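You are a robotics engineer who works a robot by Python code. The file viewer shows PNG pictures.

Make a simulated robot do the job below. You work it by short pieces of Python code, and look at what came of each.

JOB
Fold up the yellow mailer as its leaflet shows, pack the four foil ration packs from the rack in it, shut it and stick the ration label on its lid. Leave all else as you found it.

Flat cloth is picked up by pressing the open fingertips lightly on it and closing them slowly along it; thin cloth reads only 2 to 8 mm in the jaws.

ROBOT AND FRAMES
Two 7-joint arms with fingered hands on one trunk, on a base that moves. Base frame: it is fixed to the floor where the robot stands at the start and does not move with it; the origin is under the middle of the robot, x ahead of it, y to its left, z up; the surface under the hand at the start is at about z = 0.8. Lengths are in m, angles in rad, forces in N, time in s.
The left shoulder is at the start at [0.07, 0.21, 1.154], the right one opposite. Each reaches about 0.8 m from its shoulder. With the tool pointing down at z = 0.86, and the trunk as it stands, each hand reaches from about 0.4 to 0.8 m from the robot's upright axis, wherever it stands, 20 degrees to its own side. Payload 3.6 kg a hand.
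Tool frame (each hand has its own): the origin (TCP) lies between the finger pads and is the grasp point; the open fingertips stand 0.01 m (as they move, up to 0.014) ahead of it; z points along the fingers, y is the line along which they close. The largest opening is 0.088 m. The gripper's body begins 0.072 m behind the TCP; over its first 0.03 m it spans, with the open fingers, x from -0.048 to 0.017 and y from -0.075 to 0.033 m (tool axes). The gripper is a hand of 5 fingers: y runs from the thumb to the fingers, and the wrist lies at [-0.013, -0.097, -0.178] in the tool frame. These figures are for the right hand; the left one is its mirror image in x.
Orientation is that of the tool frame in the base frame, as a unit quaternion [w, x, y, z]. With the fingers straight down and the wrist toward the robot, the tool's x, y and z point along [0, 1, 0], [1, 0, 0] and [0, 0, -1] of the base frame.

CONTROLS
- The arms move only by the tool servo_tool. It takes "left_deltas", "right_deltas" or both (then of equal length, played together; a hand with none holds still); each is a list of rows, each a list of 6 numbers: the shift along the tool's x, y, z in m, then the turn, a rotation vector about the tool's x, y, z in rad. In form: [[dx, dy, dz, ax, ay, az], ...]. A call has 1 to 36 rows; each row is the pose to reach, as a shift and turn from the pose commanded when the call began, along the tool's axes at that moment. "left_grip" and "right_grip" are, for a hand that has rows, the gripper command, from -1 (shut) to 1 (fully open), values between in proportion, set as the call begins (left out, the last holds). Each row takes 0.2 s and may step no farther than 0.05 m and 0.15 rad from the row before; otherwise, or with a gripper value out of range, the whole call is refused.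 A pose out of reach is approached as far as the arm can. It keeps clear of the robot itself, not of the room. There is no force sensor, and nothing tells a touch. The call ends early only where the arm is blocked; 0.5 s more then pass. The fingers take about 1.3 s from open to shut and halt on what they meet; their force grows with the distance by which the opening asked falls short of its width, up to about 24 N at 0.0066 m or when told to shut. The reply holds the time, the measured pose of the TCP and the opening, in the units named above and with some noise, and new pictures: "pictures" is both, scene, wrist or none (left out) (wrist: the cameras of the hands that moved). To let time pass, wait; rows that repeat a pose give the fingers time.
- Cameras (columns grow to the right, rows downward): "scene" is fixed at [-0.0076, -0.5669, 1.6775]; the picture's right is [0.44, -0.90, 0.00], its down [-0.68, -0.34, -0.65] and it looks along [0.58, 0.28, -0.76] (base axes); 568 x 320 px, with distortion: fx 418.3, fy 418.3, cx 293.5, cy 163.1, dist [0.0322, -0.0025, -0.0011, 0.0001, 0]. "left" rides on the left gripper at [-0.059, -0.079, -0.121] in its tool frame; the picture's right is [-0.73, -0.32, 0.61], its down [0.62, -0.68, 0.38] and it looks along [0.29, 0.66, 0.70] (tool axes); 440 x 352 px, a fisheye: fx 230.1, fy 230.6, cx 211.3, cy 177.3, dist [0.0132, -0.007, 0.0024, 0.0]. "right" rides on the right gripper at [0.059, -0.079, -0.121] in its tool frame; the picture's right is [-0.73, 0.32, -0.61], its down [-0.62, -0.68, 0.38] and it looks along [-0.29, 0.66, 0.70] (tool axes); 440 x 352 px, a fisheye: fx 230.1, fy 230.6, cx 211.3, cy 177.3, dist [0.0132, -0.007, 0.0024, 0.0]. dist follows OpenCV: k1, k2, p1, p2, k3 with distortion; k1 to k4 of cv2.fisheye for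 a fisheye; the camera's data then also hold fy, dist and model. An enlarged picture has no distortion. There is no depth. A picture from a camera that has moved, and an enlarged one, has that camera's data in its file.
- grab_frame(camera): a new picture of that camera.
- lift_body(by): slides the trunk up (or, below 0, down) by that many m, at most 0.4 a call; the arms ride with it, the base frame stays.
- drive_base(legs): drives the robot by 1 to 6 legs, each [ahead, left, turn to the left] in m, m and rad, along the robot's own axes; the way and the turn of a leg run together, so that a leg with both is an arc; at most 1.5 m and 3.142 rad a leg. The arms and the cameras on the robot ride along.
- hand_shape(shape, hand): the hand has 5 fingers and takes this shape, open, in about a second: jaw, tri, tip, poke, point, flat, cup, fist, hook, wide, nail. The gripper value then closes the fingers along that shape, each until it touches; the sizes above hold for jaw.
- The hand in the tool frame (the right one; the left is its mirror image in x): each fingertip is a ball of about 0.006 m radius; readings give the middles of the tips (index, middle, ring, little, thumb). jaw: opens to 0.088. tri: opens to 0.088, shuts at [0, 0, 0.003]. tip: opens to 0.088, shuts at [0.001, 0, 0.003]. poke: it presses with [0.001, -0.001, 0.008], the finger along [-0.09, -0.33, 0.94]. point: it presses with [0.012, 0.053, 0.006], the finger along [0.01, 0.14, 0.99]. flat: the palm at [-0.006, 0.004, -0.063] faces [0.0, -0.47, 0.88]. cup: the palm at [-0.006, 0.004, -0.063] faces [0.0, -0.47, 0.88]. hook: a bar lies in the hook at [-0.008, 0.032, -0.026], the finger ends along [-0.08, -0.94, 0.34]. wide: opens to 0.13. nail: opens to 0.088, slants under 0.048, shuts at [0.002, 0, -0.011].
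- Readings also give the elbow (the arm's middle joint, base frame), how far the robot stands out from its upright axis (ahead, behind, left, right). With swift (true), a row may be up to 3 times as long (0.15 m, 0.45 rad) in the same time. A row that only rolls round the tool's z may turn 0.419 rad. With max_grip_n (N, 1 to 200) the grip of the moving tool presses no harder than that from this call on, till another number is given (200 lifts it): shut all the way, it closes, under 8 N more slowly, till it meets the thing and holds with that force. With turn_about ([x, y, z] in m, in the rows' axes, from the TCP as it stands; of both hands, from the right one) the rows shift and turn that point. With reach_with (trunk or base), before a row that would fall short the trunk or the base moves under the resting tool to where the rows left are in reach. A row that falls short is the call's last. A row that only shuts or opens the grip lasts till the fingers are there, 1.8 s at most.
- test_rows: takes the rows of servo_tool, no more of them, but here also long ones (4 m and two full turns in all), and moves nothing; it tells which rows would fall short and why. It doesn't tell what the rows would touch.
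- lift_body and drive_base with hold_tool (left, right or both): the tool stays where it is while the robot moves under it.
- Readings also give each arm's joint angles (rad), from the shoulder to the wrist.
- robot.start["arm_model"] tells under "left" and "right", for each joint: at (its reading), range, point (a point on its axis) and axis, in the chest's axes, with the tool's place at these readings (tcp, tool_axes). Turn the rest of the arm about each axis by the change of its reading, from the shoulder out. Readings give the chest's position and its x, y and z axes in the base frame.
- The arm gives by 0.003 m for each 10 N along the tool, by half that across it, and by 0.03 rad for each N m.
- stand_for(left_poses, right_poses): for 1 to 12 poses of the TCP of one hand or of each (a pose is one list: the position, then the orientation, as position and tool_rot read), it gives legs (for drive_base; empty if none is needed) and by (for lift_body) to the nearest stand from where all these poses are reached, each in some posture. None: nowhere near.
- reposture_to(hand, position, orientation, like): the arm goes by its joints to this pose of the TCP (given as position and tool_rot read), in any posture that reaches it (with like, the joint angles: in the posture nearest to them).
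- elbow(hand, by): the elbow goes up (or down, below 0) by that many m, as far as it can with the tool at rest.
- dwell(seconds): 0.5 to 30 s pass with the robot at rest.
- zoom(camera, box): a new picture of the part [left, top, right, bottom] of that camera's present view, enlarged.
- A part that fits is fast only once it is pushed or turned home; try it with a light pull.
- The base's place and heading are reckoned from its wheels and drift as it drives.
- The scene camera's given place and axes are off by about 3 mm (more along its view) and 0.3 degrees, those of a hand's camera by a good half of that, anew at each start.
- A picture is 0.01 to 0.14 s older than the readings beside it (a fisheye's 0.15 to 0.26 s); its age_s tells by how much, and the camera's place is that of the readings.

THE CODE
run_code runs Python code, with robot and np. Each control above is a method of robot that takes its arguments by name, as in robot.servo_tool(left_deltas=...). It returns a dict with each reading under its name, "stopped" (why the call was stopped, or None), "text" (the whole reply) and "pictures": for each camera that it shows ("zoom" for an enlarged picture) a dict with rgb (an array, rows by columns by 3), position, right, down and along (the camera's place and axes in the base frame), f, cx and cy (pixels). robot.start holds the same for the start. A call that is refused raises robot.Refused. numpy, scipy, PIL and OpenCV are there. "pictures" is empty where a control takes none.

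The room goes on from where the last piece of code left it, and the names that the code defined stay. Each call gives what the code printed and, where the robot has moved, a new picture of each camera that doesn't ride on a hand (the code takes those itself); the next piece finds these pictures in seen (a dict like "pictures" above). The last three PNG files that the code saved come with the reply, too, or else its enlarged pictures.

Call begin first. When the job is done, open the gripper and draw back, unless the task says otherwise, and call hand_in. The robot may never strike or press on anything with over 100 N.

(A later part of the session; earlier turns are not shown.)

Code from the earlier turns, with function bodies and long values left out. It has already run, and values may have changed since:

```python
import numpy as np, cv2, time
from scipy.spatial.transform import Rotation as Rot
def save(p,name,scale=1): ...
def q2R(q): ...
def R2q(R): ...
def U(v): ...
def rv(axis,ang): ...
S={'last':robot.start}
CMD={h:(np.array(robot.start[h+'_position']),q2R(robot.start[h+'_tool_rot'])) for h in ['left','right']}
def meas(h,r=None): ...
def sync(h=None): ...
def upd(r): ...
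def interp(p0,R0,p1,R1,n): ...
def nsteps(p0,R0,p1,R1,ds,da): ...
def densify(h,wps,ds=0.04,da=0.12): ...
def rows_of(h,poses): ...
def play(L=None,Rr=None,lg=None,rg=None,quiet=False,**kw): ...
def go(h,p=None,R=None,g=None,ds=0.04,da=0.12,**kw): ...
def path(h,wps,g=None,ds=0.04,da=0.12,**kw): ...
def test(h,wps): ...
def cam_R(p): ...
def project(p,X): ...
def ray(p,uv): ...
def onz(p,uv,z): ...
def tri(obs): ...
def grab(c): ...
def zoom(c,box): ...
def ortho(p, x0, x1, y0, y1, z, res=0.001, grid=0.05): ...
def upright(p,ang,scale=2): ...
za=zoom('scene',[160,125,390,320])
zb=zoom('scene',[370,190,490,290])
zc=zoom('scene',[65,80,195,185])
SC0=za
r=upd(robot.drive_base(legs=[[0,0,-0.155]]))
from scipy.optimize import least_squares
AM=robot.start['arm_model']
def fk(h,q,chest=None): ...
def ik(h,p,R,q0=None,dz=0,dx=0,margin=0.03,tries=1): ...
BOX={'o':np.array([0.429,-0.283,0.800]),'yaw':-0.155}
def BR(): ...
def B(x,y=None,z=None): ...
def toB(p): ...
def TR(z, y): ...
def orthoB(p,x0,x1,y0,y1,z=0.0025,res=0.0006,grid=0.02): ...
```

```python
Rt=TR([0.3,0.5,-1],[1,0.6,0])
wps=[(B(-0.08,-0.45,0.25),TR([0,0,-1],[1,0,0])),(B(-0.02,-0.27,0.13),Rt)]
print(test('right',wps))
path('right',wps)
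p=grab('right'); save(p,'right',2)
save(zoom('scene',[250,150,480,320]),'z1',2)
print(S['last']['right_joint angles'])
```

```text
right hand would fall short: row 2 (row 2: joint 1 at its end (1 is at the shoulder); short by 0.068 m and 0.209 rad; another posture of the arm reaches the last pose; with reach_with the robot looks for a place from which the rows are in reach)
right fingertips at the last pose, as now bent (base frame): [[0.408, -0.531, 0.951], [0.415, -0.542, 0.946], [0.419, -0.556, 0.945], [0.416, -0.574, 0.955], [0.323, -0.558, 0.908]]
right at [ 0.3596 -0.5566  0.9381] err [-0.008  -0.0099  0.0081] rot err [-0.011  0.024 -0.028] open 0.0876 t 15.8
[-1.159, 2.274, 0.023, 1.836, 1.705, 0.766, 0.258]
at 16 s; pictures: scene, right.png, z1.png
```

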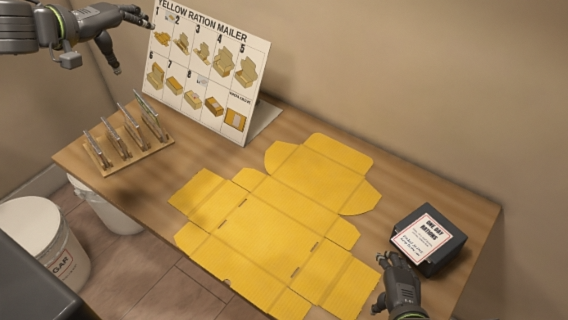

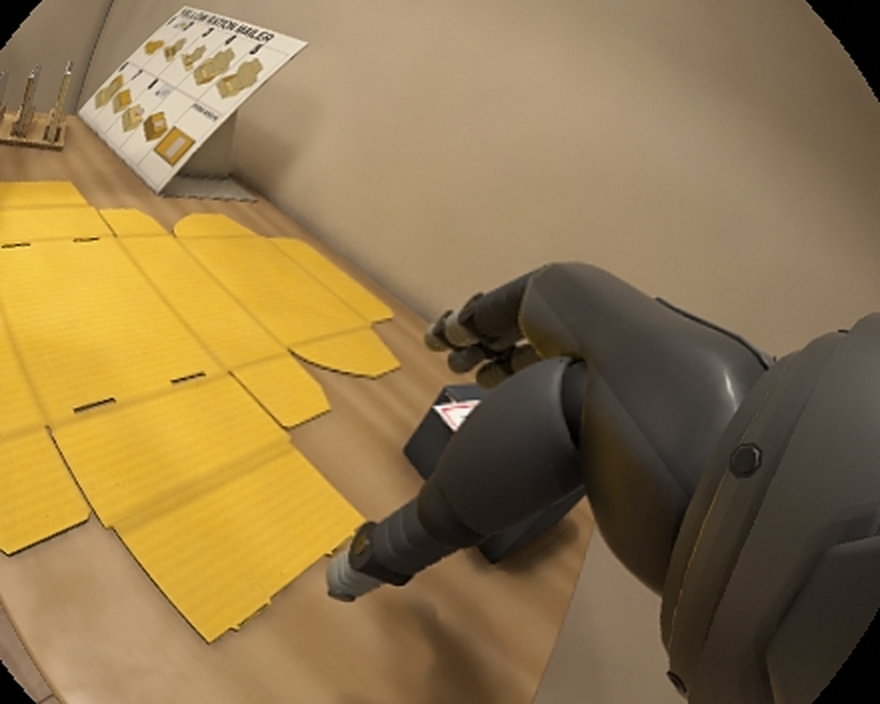

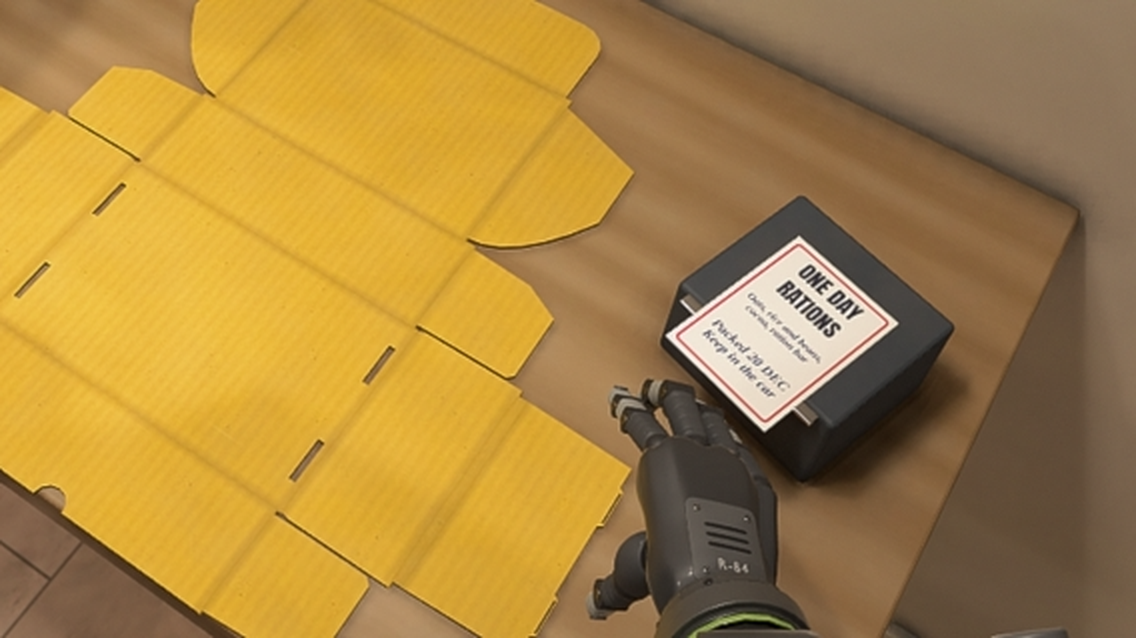

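```python
sync()
print(S['last']['text'])
save(zoom('right',[110,130,210,230]),'z1',2)
save(zoom('right',[70,240,170,340]),'z2',2)
save(orthoB(p,-0.17,0.39,-0.3,0.3),'o1')
```

```text
time: 15.8
left_position: [0.4401, -0.0266, 1.2438]
left_tool_rot: [0.171, 0.738, 0.636, 0.145]
left_opening: 0.0878
left_shape: jaw
left_fingertips: [[-0.0045, 0.0484, 0.0023], [0.0088, 0.0506, 0.003], [0.0227, 0.0497, -0.0004], [0.036, 0.0483, -0.0159], [0.0001, -0.0502, 0.0012]]
left_joint angles: [2.477, 1.325, -2.166, 2.438, 0.895, -1.14, 1.285]
left_elbow: [0.1457, 0.271, 1.342]
right_position: [0.3596, -0.5566, 0.9381]
right_tool_rot: [0.016, 0.578, 0.777, 0.249]
right_opening: 0.0876
right_shape: jaw
right_fingertips: [[0.005, 0.049, 0.0015], [-0.009, 0.0495, 0.0033], [-0.0226, 0.0498, -0.0005], [-0.0355, 0.0482, -0.0162], [-0.0004, -0.0502, 0.0002]]
right_joint angles: [-1.159, 2.274, 0.023, 1.836, 1.705, 0.766, 0.258]
right_elbow: [0.1241, -0.6814, 1.3254]
right hand out of reach, approached as far as the arm can: row 14 (row 14: joint 1 at its end (1 is at the shoulder); short by 0.013 m and 0.035 rad)
right joints allow a turn about the tool's z of: [0.873, 0.0]
trunk travel left (down, up): [-0.81, 0.13]
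robot x, y, heading: [-0.0726, -0.2005, -0.153]
stands out: [0.541, 0.267, 0.57, 0.517]
chest position: [-0.0689, -0.2022, 1.2743]
chest axes: [[0.9885, -0.1512, -0.0013], [0.1512, 0.9885, 0.0005], [0.0013, -0.0007, 1.0]]
at 16 s; pictures: z1.png, z2.png, o1.png
```

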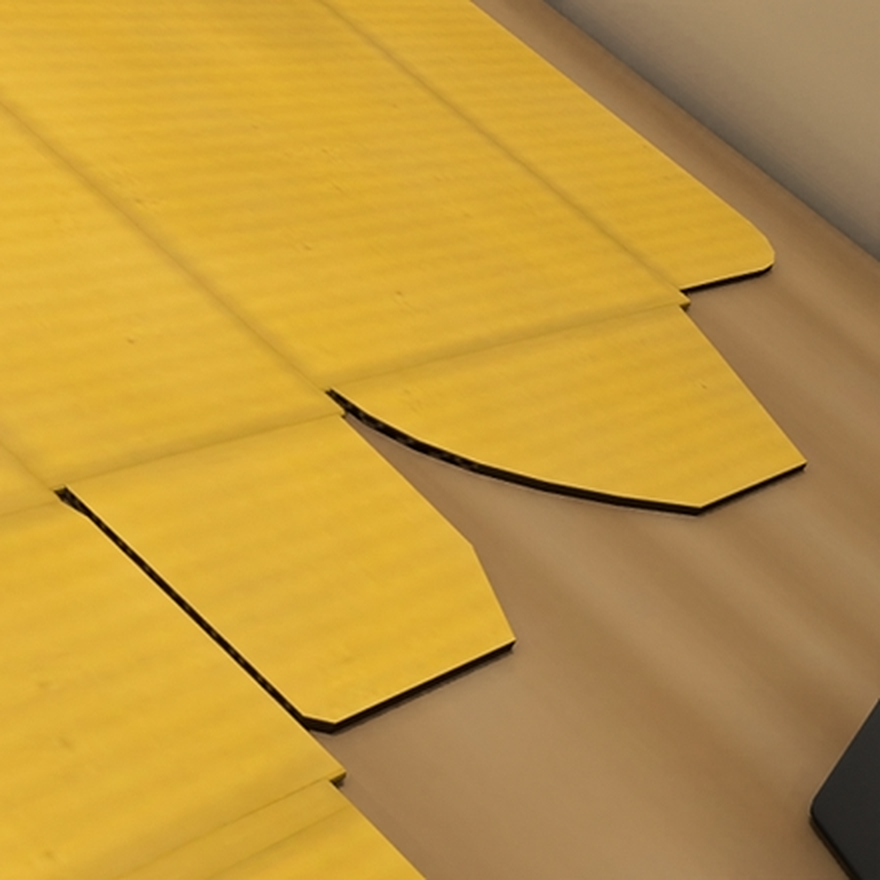

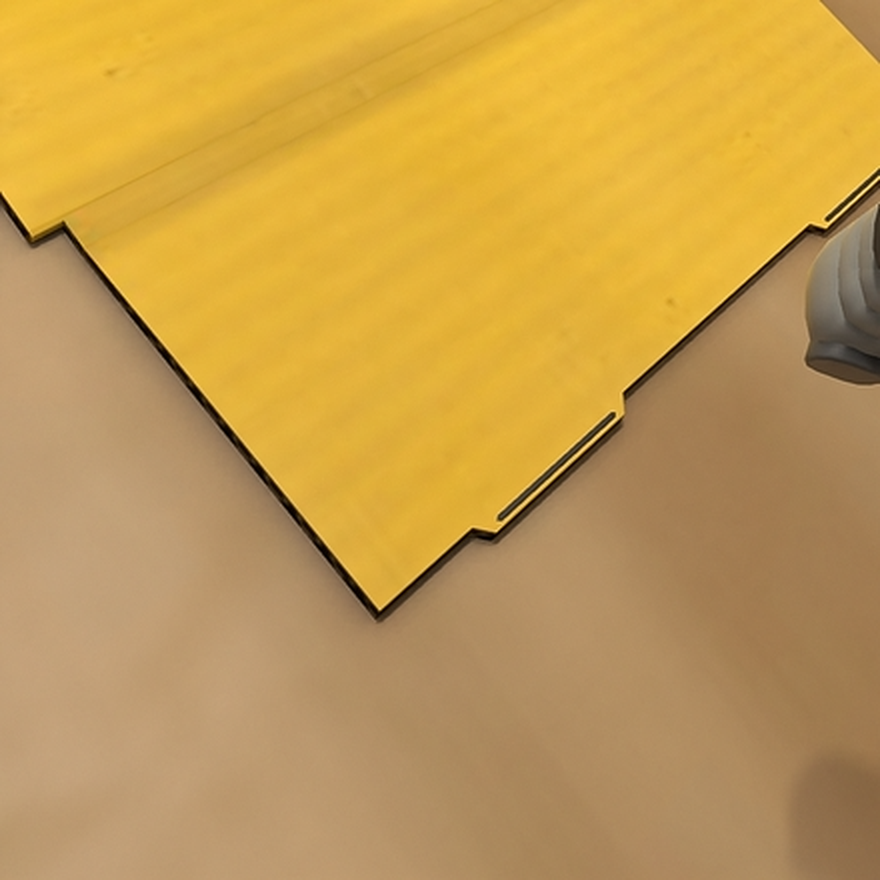

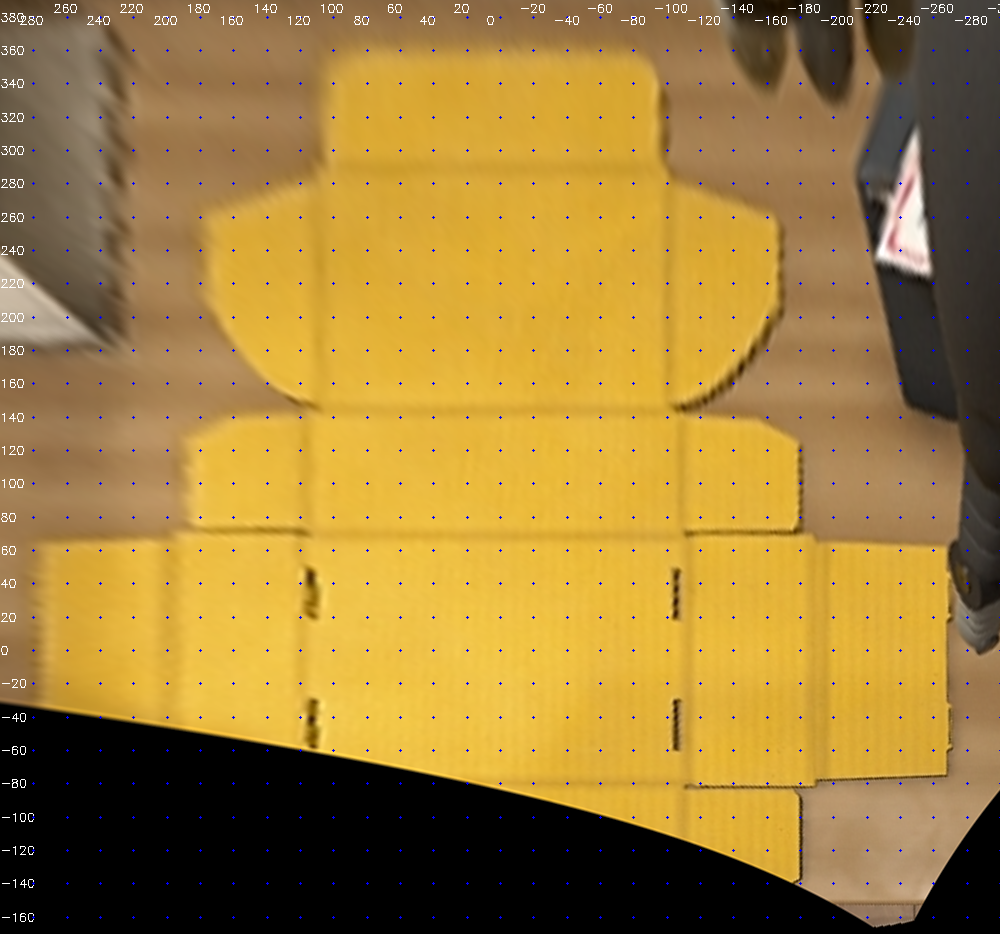

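```python
BOX['o']=B(-0.005,0.003,0)
def bestq(h,p,R,n=12,dz=0,dx=0):
    rg=np.array(AM[h]['range']); mid=rg.mean(1); half=(rg[:,1]-rg[:,0])/2
    cR=np.array(S['last']['chest axes']).T; ch=(np.array(S['last']['chest position'])+[0,0,dz]+cR[:,0]*dx,cR)
    out=[]
    for t in range(n):
        qs=np.random.uniform(rg[:,0]+.2,rg[:,1]-.2)
        def f(q):
            pp,RR,pts=fk(h,q,ch); return np.r_[pp-p,0.3*Rot.from_matrix(RR@R.T).as_rotvec(),0.006*((q-mid)/half)**3]
        s=least_squares(f,qs,bounds=(rg[:,0],rg[:,1]),max_nfev=60)
        if np.linalg.norm(s.fun[:6])<0.002:
            if not any(np.abs(s.x-o[1]).max()<0.3 for o in out): out.append((s.cost,s.x,fk(h,s.x,ch)[2][3]))
    out.sort(key=lambda o:o[0]); return out
DN=TR([0,0,-1],[1,0,0])
t=time.time()
for h,y in [('right',-0.05),('left',0.05)]:
    for o in bestq(h,B(0,y,0.05),DN,6): print(h,o[1],toB(o[2]))
print(time.time()-t)
```

```text
right [ 0.2376  0.113  -0.5921  1.6914 -0.1418 -1.293   0.6303] [-0.3353 -0.2266  0.1825]
right [ 0.1269 -0.1001 -0.3674  1.6915  2.8623  1.2407 -2.7667] [-0.3657 -0.1671  0.1765]
left [ 1.1062  0.4496 -1.7922  1.6803  0.3874 -1.1728  1.6236] [-0.1775  0.321   0.3391]
left [ 1.3291  0.37   -2.0888  1.6804 -2.657   1.0759 -1.288 ] [-0.1495  0.3008  0.3896]
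2.33840274810791
at 16 s; pictures: none, as the robot has not moved
```

```python
def ok(h,wps):
    t=test(h,wps)
    if not t.startswith('every row'): print(t.split('\n')[0]); return False
    return True
def path(h,wps,g=None,ds=0.04,da=0.12,force=False,**kw):
    wps=[(np.array(p,float),CMD[h][1] if R is None else R) for p,R in wps]
    if not force and not ok(h,wps): raise RuntimeError('not reachable')
    ps=densify(h,wps,ds,da)
    return play(L=ps,lg=g,**kw) if h=='left' else play(Rr=ps,rg=g,**kw)
def repo(h,p,R,like=None):
    a=dict(hand=h,position=[float(v) for v in p],orientation=R2q(R))
    if like is not None: a['like']=[float(v) for v in like]
    r=upd(robot.reposture_to(**a)); CMD[h]=(np.array(p,float),R)
    print(h,r['stopped'],toB(meas(h)[0]),r[h+'_joint angles']); return r
go('right',B(-0.02,-0.35,0.28),TR([0.3,0,-1],[1,0,0]))
repo('right',B(0.0,-0.2,0.28),TR([0.3,0,-1],[1,0,0]),[1.1,0.8,-1.6,1.9,0.4,-1.0,1.2])
```

```text
right at [ 0.3561 -0.6187  1.0806] err [0.0054 0.0033 0.0006] rot err [-0.011  0.     0.003] open 0.0876 t 17.9
right None [ 0.0001 -0.1996  0.2809] [1.504, 1.126, -1.705, 2.332, 0.476, -1.218, 1.461]
at 21 s; pictures: scene
```

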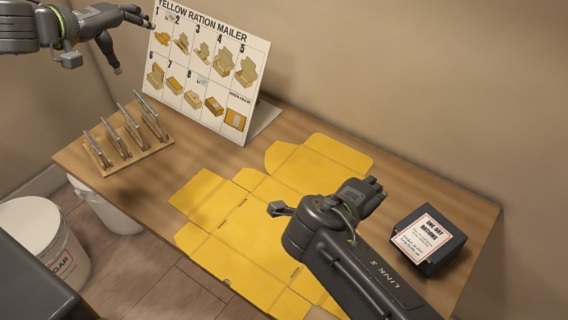

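```python
go('right',B(-0.02,-0.42,0.22),TR([0.3,0,-1],[1,0,0]))
SCP=np.array(SC0['position'])
pl=B(0.0,0.12,0.22); xv=U(pl-SCP); zv=BR()@np.array([0.5,-0.8,-0.3]); zv=U(zv-xv*(xv@zv)); Rl=np.array([xv,np.cross(zv,xv),zv]).T
go('left',pl,Rl)
def profile(h,axes=(1,2),rng=((-0.12,0.11),(-0.2,0.04)),res=0.0005,z=None,off=0.0):
    p,R=meas(h); sc=grab('scene'); c=project(sc,p+R@np.array([0,0,-0.07]))[0]
    z=z or zoom('scene',[c[0]-100,c[1]-60,c[0]+100,c[1]+60])
    a=np.arange(*rng[0],res); b=np.arange(*rng[1],res); AA,BB=np.meshgrid(a,b)
    X=np.full((AA.size,3),off); X[:,axes[0]]=AA.ravel(); X[:,axes[1]]=BB.ravel()
    uv=project(z,X@R.T+p).reshape(len(b),len(a),2).astype(np.float32)
    im=cv2.remap(np.ascontiguousarray(z['rgb']),uv[...,0],uv[...,1],cv2.INTER_CUBIC)
    im=np.clip(255*(im/255.)**0.7,0,255).astype(np.uint8)
    for u in np.arange(-0.2,0.2,0.02):
        for v in np.arange(-0.2,0.2,0.02):
            cv2.drawMarker(im,(int(round((u-rng[0][0])/res)),int(round((v-rng[1][0])/res))),(255,0,0) if abs(u)<1e-6 or abs(v)<1e-6 else (0,0,255),cv2.MARKER_CROSS,4,1)
    return im
def grip(h,g,n=7,**kw):
    ps=[CMD[h]]*n
    return play(L=ps,lg=g,**kw) if h=='left' else play(Rr=ps,rg=g,**kw)
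def shape(h,s):
    r=upd(robot.hand_shape(shape=s,hand=h)); return r
TIPS={}
ims=[]
for s in ['jaw','poke','point','flat','nail','hook']:
    shape('left',s); TIPS[s,1]=S['last']['left_fingertips']; print(s,TIPS[s,1])
    im=profile('left'); cv2.putText(im,s,(5,20),0,0.7,(255,255,255),2); ims.append(im)
save(np.vstack([np.hstack(ims[:3]),np.hstack(ims[3:])]),'z1')
```

```text
right at [ 0.3401 -0.6902  1.0194] err [ 0.0002  0.0009 -0.0006] rot err [0.004 0.002 0.001] open 0.0876 t 23.1
left at [ 0.443  -0.1583  1.0196] err [-0.      0.0024 -0.0004] rot err [0.004 0.    0.   ] open 0.0879 t 27.0
jaw [[-0.0045, 0.0484, 0.0023], [0.0088, 0.0506, 0.003], [0.0227, 0.0497, -0.0004], [0.036, 0.0483, -0.0159], [0.0001, -0.0502, 0.0012]]
poke [[-0.0007, 0.0043, 0.0038], [0.0068, -0.0032, -0.0348], [0.0204, -0.0059, -0.0419], [0.0324, -0.0069, -0.0471], [-0.0096, 0.0017, -0.032]]
point [[-0.0122, 0.053, 0.0005], [0.0086, -0.0069, -0.0444], [0.0209, -0.0087, -0.0484], [0.0306, -0.0087, -0.0499], [-0.0146, 0.0293, -0.0229]]
flat [[-0.0102, 0.0788, -0.0179], [0.0092, 0.0866, -0.0125], [0.0272, 0.0739, -0.013], [0.0484, 0.054, -0.0217], [-0.0337, 0.0476, -0.0394]]
nail [[-0.0004, 0.05, 0.0015], [0.0081, -0.0021, -0.0369], [0.0211, -0.0063, -0.0426], [0.0303, -0.0063, -0.0467], [-0.0095, -0.0444, 0.0031]]
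hook [[-0.0061, 0.0284, -0.0129], [0.0084, 0.0334, -0.0067], [0.0236, 0.0291, -0.011], [0.0404, 0.0202, -0.0242], [-0.0404, 0.0409, -0.0347]]
at 35 s; pictures: scene, z1.png
```

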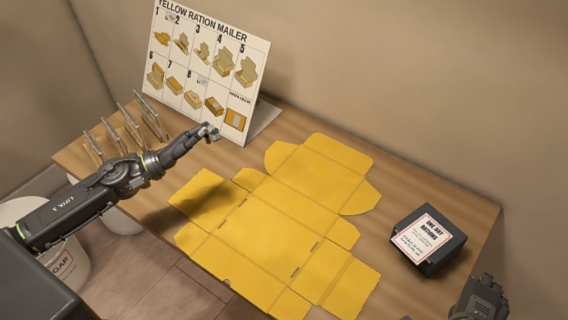

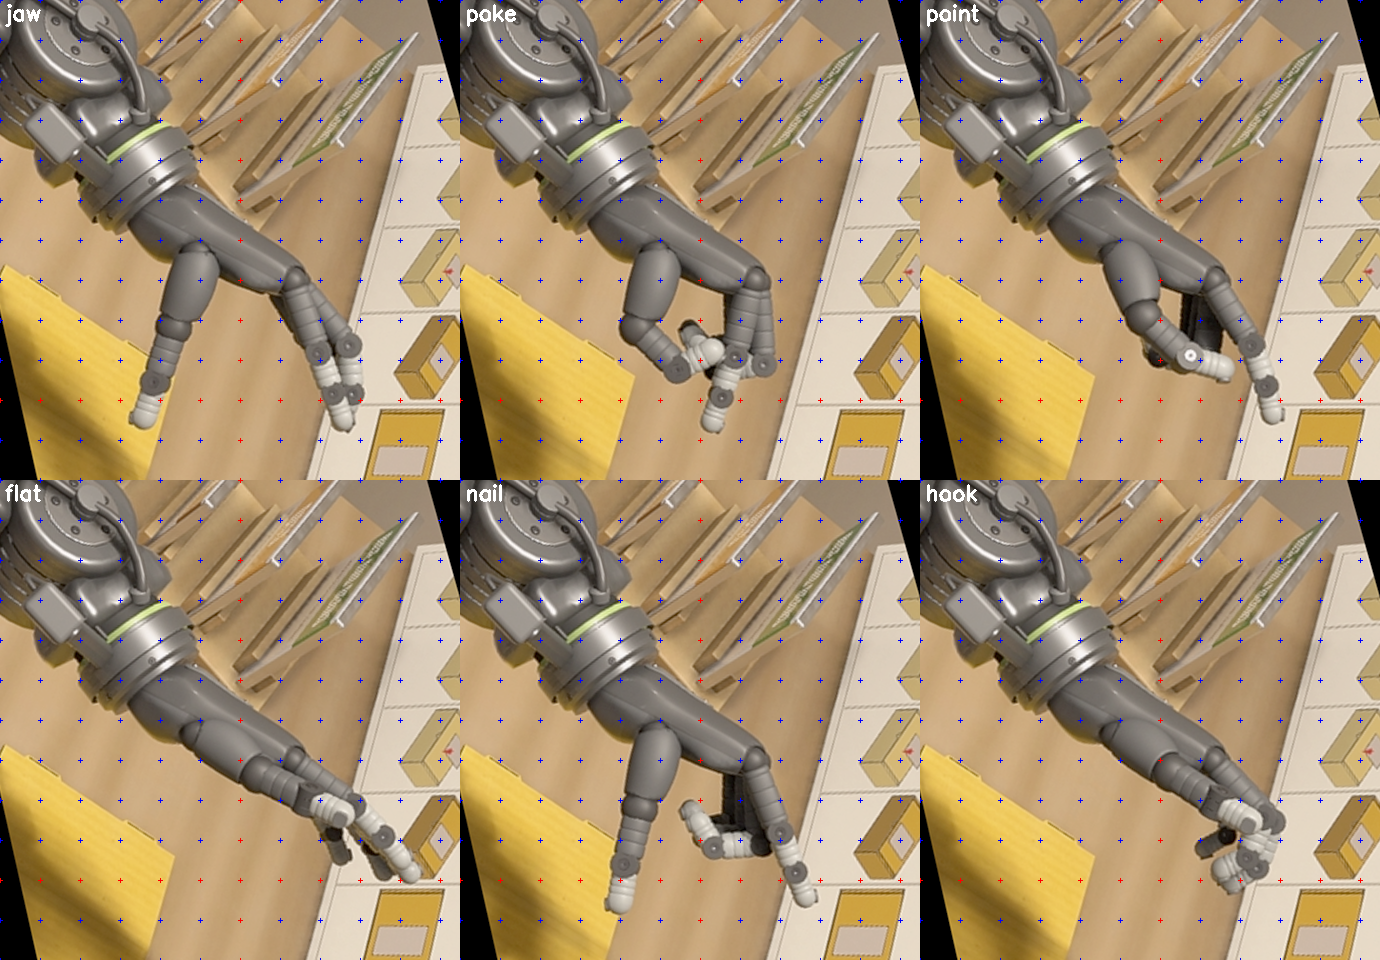

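```python
ims=[]
for s,gs in [('nail',[0.0,-0.4,-1]),('jaw',[-0.3,-1]),('tip',[-1])]:
    shape('left',s)
    for g in gs:
        grip('left',g,quiet=True); TIPS[s,g]=S['last']['left_fingertips']; print(s,g,S['last']['left_opening'],TIPS[s,g])
        p,R=meas('left'); sc=grab('scene'); c=project(sc,p+R@np.array([0,0,-0.03]))[0]
        z=zoom('scene',[c[0]-55,c[1]-32,c[0]+55,c[1]+32])
        im=profile('left',rng=((-0.06,0.06),(-0.09,0.03)),res=0.00025,z=z); cv2.putText(im,s+str(g),(5,20),0,0.7,(255,255,255),2); ims.append(im)
save(np.vstack([np.hstack(ims[:3]),np.hstack(ims[3:])]),'z1')
```

```text
nail 0.0 0.0435 [[-0.0008, 0.0273, -0.0112], [0.007, -0.0023, -0.0391], [0.0213, -0.0063, -0.0464], [0.0308, -0.0063, -0.0526], [0.0, -0.0282, -0.0108]]
nail -0.4 0.027 [[-0.002, 0.0187, -0.0112], [0.007, -0.0023, -0.0391], [0.0216, -0.006, -0.047], [0.0308, -0.0063, -0.0526], [-0.0015, -0.02, -0.0121]]
nail -1 0.0 [[-0.0037, 0.0018, -0.0115], [0.0067, -0.0027, -0.0487], [0.021, -0.0053, -0.0538], [0.0304, -0.0051, -0.0582], [-0.0028, -0.0061, -0.012]]
jaw -0.3 0.03 [[-0.0047, 0.0203, 0.004], [0.0086, 0.021, 0.0031], [0.0236, 0.0212, 0.0001], [0.036, 0.0226, -0.0097], [-0.0003, -0.0225, 0.0031]]
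jaw -1 0.0002 [[-0.0039, -0.001, 0.001], [0.0086, -0.0018, 0.0009], [0.0236, 0.003, 0.0014], [0.0354, 0.0044, -0.0103], [0.0016, 0.0093, -0.0022]]
tip -1 0.0 [[-0.0028, -0.0067, 0.0006], [0.0066, -0.0026, -0.0417], [0.0206, -0.0042, -0.0495], [0.0317, -0.0071, -0.0535], [0.0059, 0.0014, 0.0004]]
at 57 s; pictures: scene, z1.png
```

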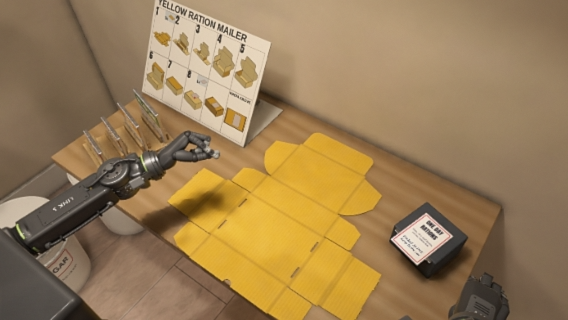

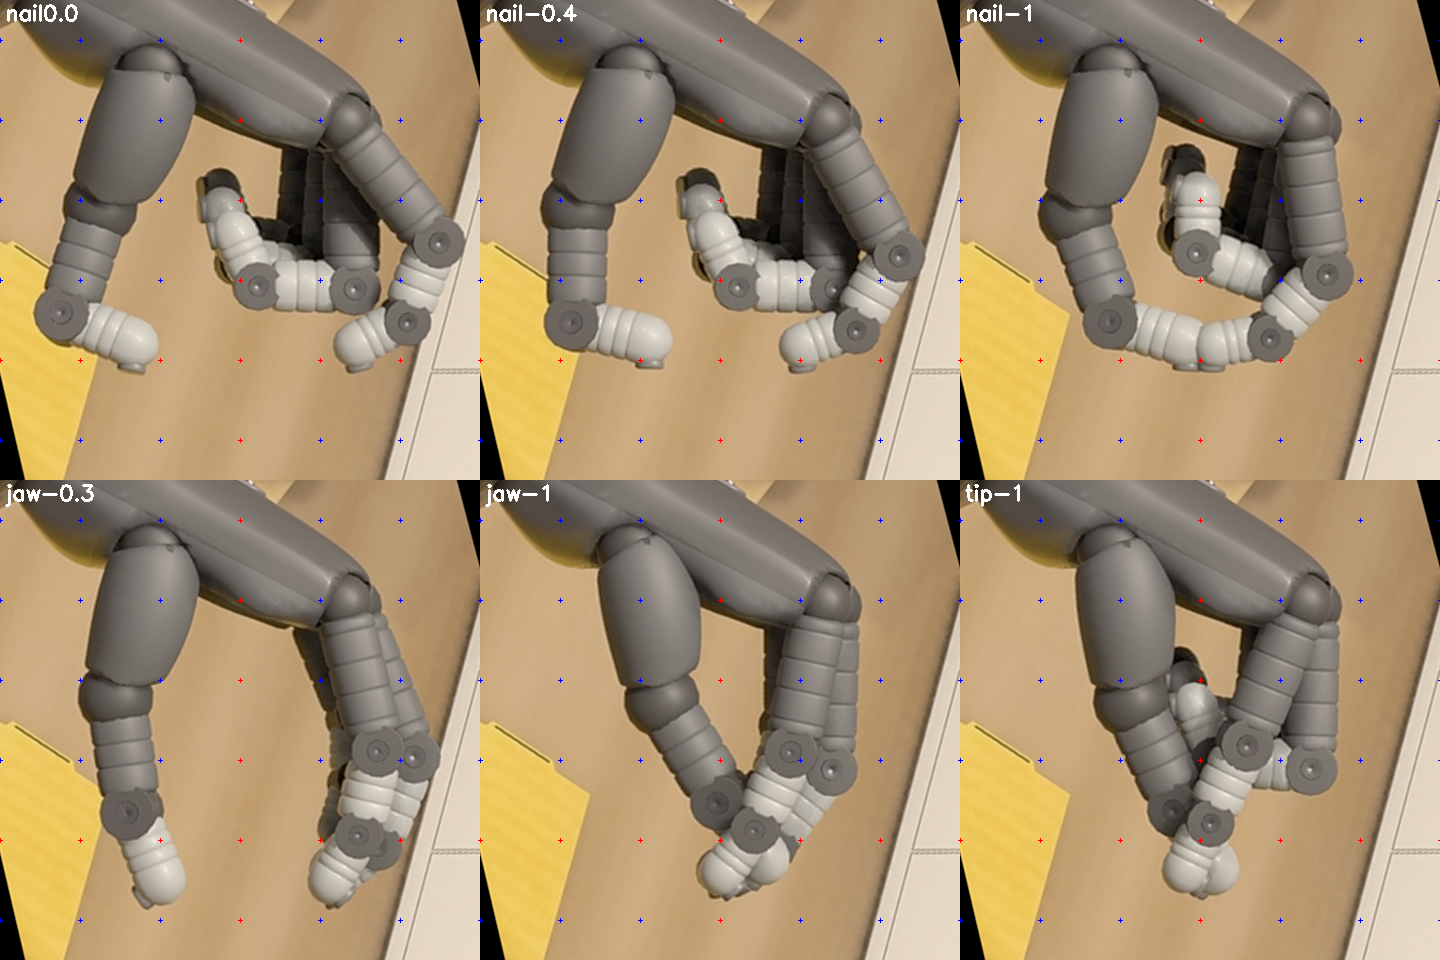

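```python
shape('left','jaw')
def tipsB(h):
    p,R=meas(h); return toB(np.array(S['last'][h+'_fingertips'])@R.T+p)
go('left',B(0,0.05,0.15),DN,g=1)
go('left',B(0,0.05,0.03),DN)
t0=np.array(S['last']['left_fingertips'])
for z in [0.022,0.018,0.015,0.013,0.011,0.009,0.007]:
    go('left',B(0,0.05,z),quiet=True)
    d=np.array(S['last']['left_fingertips'])-t0
    print(z,toB(meas('left')[0]),(d[[0,1,2,4]]*1000).round(1).tolist(),S['last']['stopped'])
    if np.abs(d).max()>0.003 or toB(meas('left')[0])[2]-z>0.003: break
print(tipsB('left'))
save(grab('left'),'left',2)
```

```text
left at [ 0.4319 -0.2268  0.9488] err [-0.0003  0.0031 -0.0012] rot err [ 0.002  0.004 -0.001] open 0.0881 t 63.1
left at [ 0.4297 -0.2297  0.8272] err [-0.0025  0.0002 -0.0028] rot err [ 0.005  0.004 -0.001] open 0.0881 t 64.2
0.022 [-0.0014  0.051   0.021 ] [[0.0, 0.0, 0.0], [0.0, 0.0, 0.0], [0.0, 0.0, 0.0], [0.0, 0.0, 0.0]] None
0.018 [-0.0015  0.05    0.0169] [[0.0, 0.0, 0.0], [0.0, 0.0, 0.0], [0.0, 0.0, 0.0], [0.0, 0.0, 0.0]] None
0.015 [-0.0024  0.0502  0.0134] [[0.0, 0.0, 0.0], [0.0, 0.0, 0.0], [0.0, 0.0, 0.0], [0.0, 0.0, 0.0]] None
0.013 [-0.0009  0.0505  0.0127] [[0.0, 0.0, 0.0], [0.0, 0.0, 0.0], [0.0, 0.0, 0.0], [0.0, 0.0, 0.0]] None
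0.011 [-0.001   0.0508  0.0122] [[0.0, 0.0, 0.0], [-1.1, 0.4, -1.2], [0.0, 0.0, 0.0], [0.0, 0.0, 0.0]] None
0.009 [-0.0009  0.0505  0.0123] [[0.0, 0.0, 0.0], [-1.1, 0.4, -1.2], [0.0, 0.0, 0.0], [0.0, 0.0, 0.0]] None
[[ 0.0489  0.0461  0.0109]
 [ 0.0488  0.0598  0.0099]
 [ 0.0498  0.0735  0.0136]
 [ 0.0471  0.0867  0.0282]
 [-0.0504  0.0509  0.0106]]
at 67 s; pictures: scene, left.png
```

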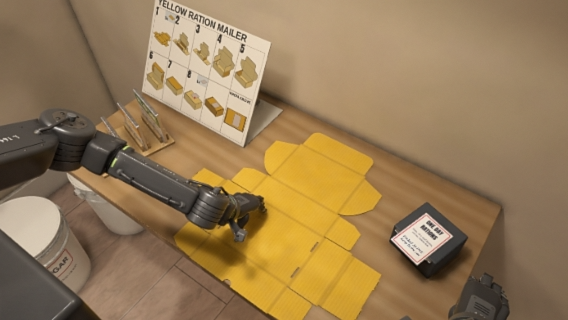

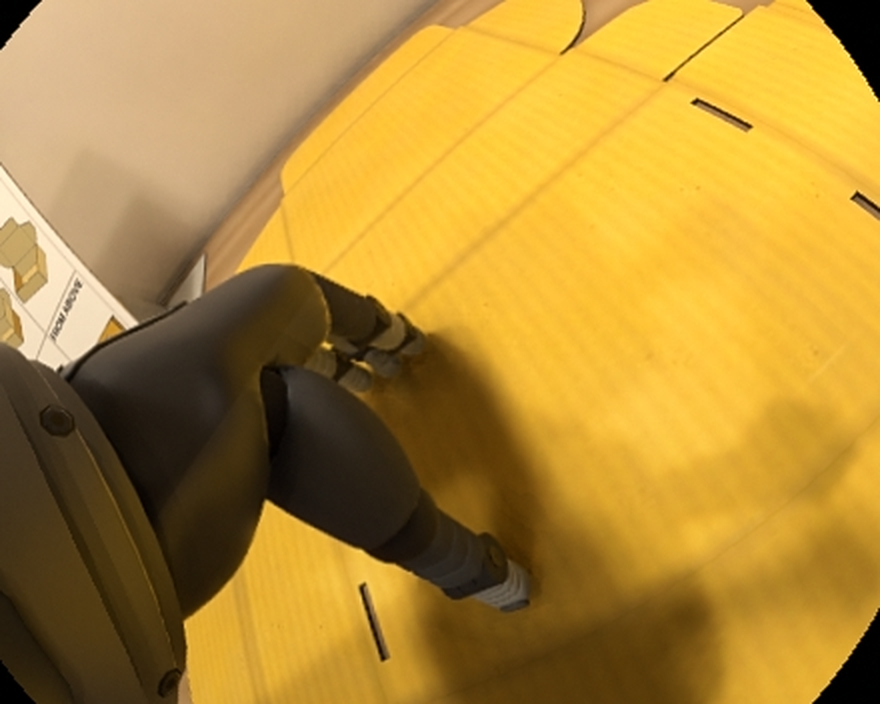

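```python
go('left',B(0,0.05,0.0105),quiet=True)
go('left',B(-0.035,0.05,0.0105),ds=0.005)
go('left',B(-0.035,0.05,0.05))
SOFF=BOX['o']-np.array([0.429,-0.283,0.8])
def scene_zoom(center,half=0.2):
    c=project(SC0s,center-SOFF)[0]; d=np.linalg.norm(center-SCP); w=418*half/d
    z=zoom('scene',[c[0]-w,c[1]-w*0.563,c[0]+w,c[1]+w*0.563]); z=dict(z); z['position']=z['position']+SOFF; return z
SC0s=grab('scene')
HY=TR([0,0,-1],[0.35,-1,0])
go('left',B(0.0,0.04,0.05),HY)
z=scene_zoom(B(0.03,0,0),0.36); save(orthoB(z,-0.22,0.38,-0.3,0.3),'o1')
save(grab('left'),'left',2)
```

```text
left at [ 0.3991 -0.2235  0.8114] err [0.0014 0.001  0.0009] rot err [ 0.    -0.013 -0.001] open 0.0871 t 69.6
left at [ 0.396  -0.2265  0.8487] err [-0.0017 -0.002  -0.0013] rot err [ 0.002  0.001 -0.001] open 0.0884 t 70.4
left at [ 0.43   -0.2385  0.8491] err [-0.0007  0.0012 -0.0009] rot err [0.002 0.    0.005] open 0.0884 t 73.4
at 73 s; pictures: scene, o1.png, left.png
```

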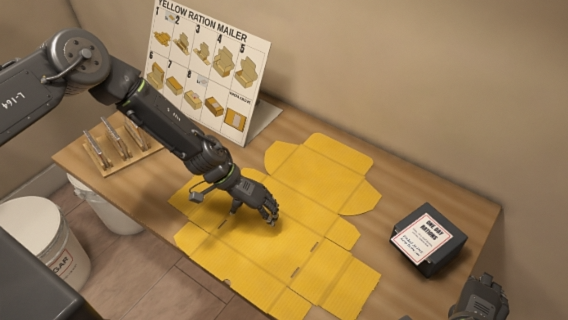

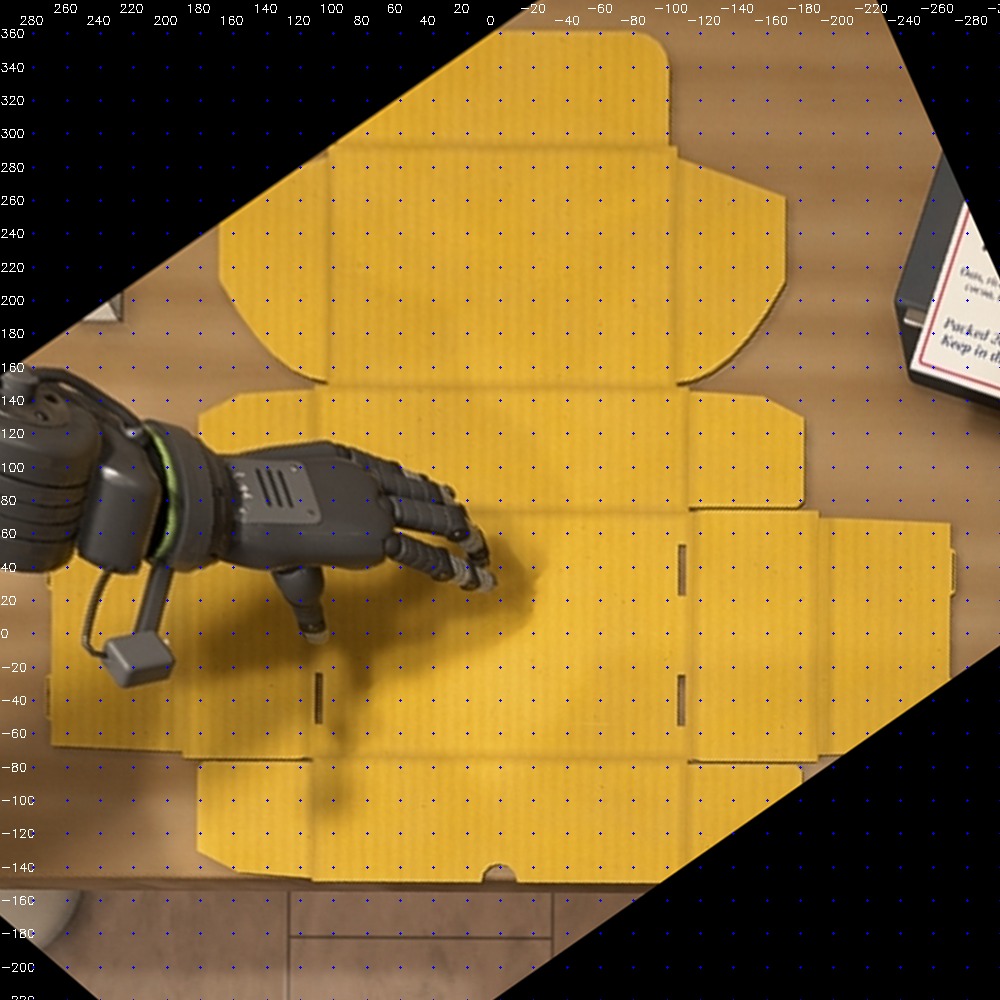

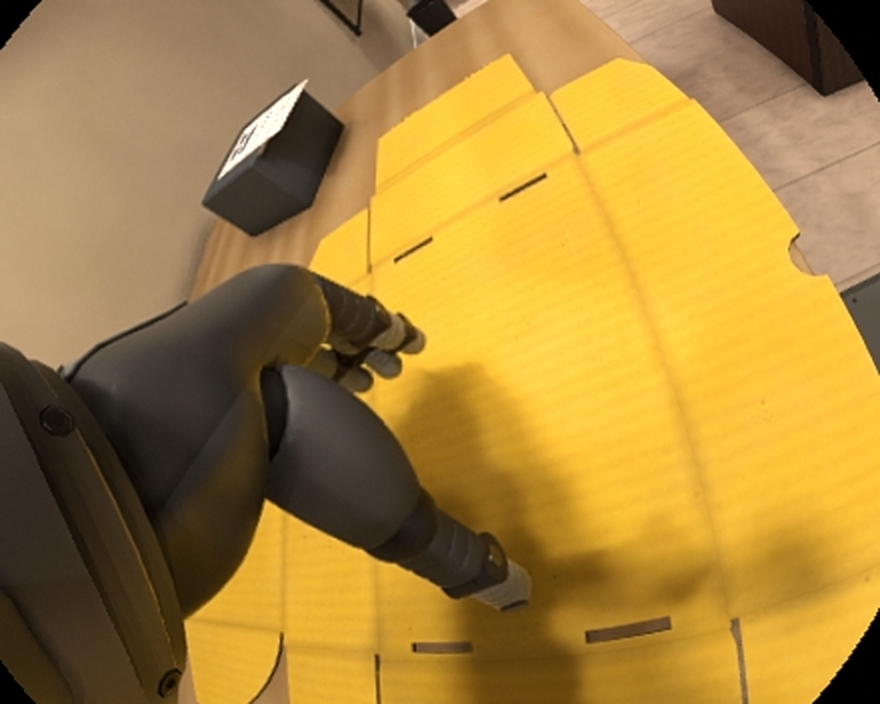

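```python
def at(pt,R,tp): return B(pt)-R@np.array(tp,float)
def mir(h,v):
    v=np.array(v,float).copy()
    if h=='right': v[...,0]*=-1
    return v
shape('left','flat')
tm=np.array(S['last']['left_fingertips'][1]); print(tm)
Rf=TR([0.05,-0.03,-1],[1,-0.6,0])
go('left',at([0.03,0,0.04],Rf,tm),Rf)
for z in [0.016,0.012,0.009,0.006,0.003]:
    go('left',at([0.03,0,z],Rf,tm),quiet=True)
    print(z,(meas('left')[0]-CMD['left'][0]),tipsB('left')[:3].ravel())
go('left',at([0.01,0,0.003],Rf,tm),ds=0.004)
z=scene_zoom(B(0.0,0,0),0.3); save(orthoB(z,-0.22,0.2,-0.3,0.3),'o1')
```

```text
[ 0.0088  0.0866 -0.0131]
left at [ 0.382  -0.234   0.8209] err [-0.0007  0.0017 -0.001 ] rot err [0.001 0.004 0.001] open 0.0001 t 76.1
0.016 [-0.0009 -0.0003 -0.0015] [ 0.0127 -0.0112  0.0175  0.0312 -0.0014  0.0178  0.0342  0.0186  0.0207]
0.012 [-0.0009  0.0008 -0.0013] [ 0.0126 -0.0102  0.0136  0.031  -0.0004  0.0139  0.034   0.0196  0.0169]
0.009 [-0.0023 -0.0008 -0.0014] [ 0.0114 -0.012   0.0105  0.0298 -0.0022  0.0108  0.0329  0.0178  0.0138]
0.006 [-0.0024  0.0011  0.0005] [ 0.011  -0.0101  0.0094  0.0295 -0.0003  0.0097  0.0325  0.0197  0.0127]
0.003 [-0.0019 -0.0001  0.0002] [ 0.0118 -0.0128  0.0079  0.0302 -0.0014  0.0079  0.033   0.0187  0.01  ]
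left at [ 0.3616 -0.2317  0.7839] err [-0.0014  0.001  -0.001 ] rot err [-0.001  0.    -0.002] open 0.0001 t 81.2
at 81 s; pictures: scene, o1.png
```

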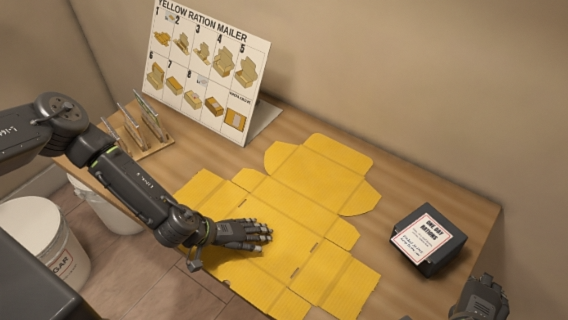

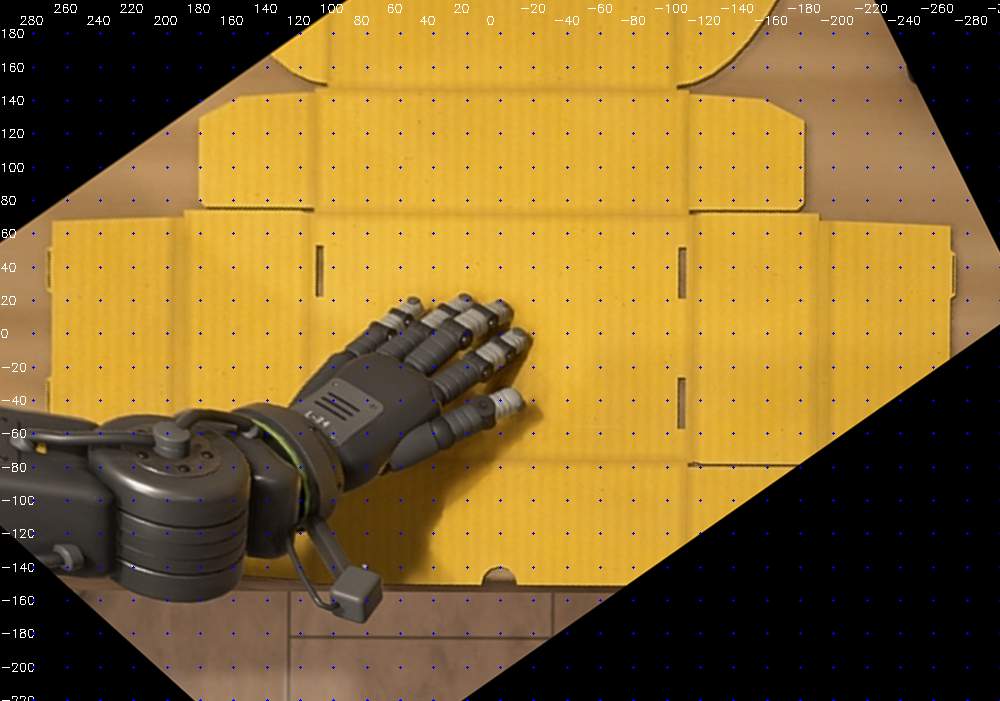

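```python
go('left',at([0.04,0,0.02],Rf,tm),quiet=True)
for z in [0.0,-0.005,-0.010]:
    go('left',at([0.04,0,z],Rf,tm),quiet=True,ds=0.01)
    print(z,(meas('left')[0]-CMD['left'][0]),Rot.from_matrix(meas('left')[1]@Rf.T).as_rotvec(),tipsB('left')[:,2].ravel())
go('left',at([0.015,0,-0.010],Rf,tm),ds=0.004)
z=scene_zoom(B(0.0,0,0),0.3); save(orthoB(z,-0.22,0.2,-0.3,0.3),'o1')
```

```text
0.0 [-0.0014  0.0005 -0.0001] [-0.0034 -0.0053 -0.0009] [0.0078 0.0068 0.0069 0.0167 0.0229]
-0.005 [-0.0007  0.0001  0.003 ] [-0.0117 -0.0158 -0.0009] [0.0074 0.0071 0.0072 0.0156 0.0216]
-0.01 [ 0.0001 -0.      0.0067] [-0.0237 -0.0325 -0.0026] [0.0077 0.0077 0.0095 0.0157 0.0211]
left at [ 0.3701 -0.2353  0.7799] err [ 0.0022 -0.0019  0.008 ] rot err [-0.027 -0.036  0.006] open 0.0001 t 86.8
at 87 s; pictures: scene, o1.png
```

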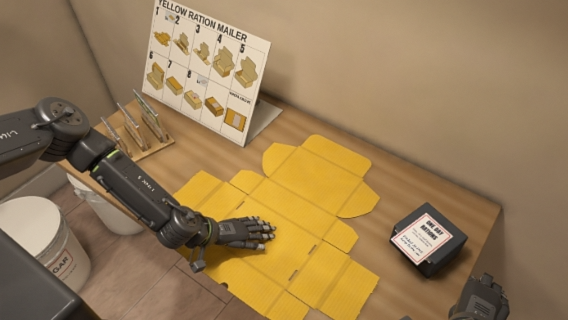

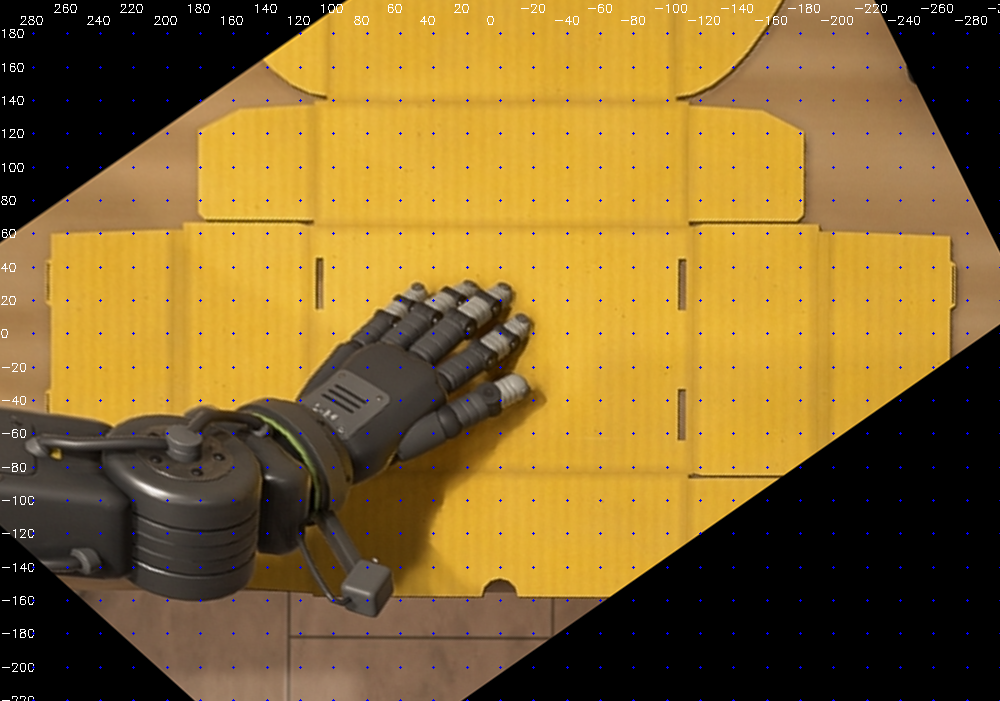

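```python
go('left',at([-0.01,0,-0.010],Rf,tm),ds=0.004)
go('left',at([-0.01,0,0.04],Rf,tm))
z=scene_zoom(B(0.0,0,0),0.3); save(orthoB(z,-0.22,0.2,-0.3,0.3),'o1')
```

```text
left at [ 0.3472 -0.2309  0.7799] err [ 0.004  -0.0013  0.008 ] rot err [-0.027 -0.04   0.004] open 0.0805 t 88.8
left at [ 0.3415 -0.2285  0.8194] err [-0.0017  0.0011 -0.0025] rot err [ 0.     0.001 -0.001] open 0.0805 t 89.9
at 90 s; pictures: scene, o1.png
```

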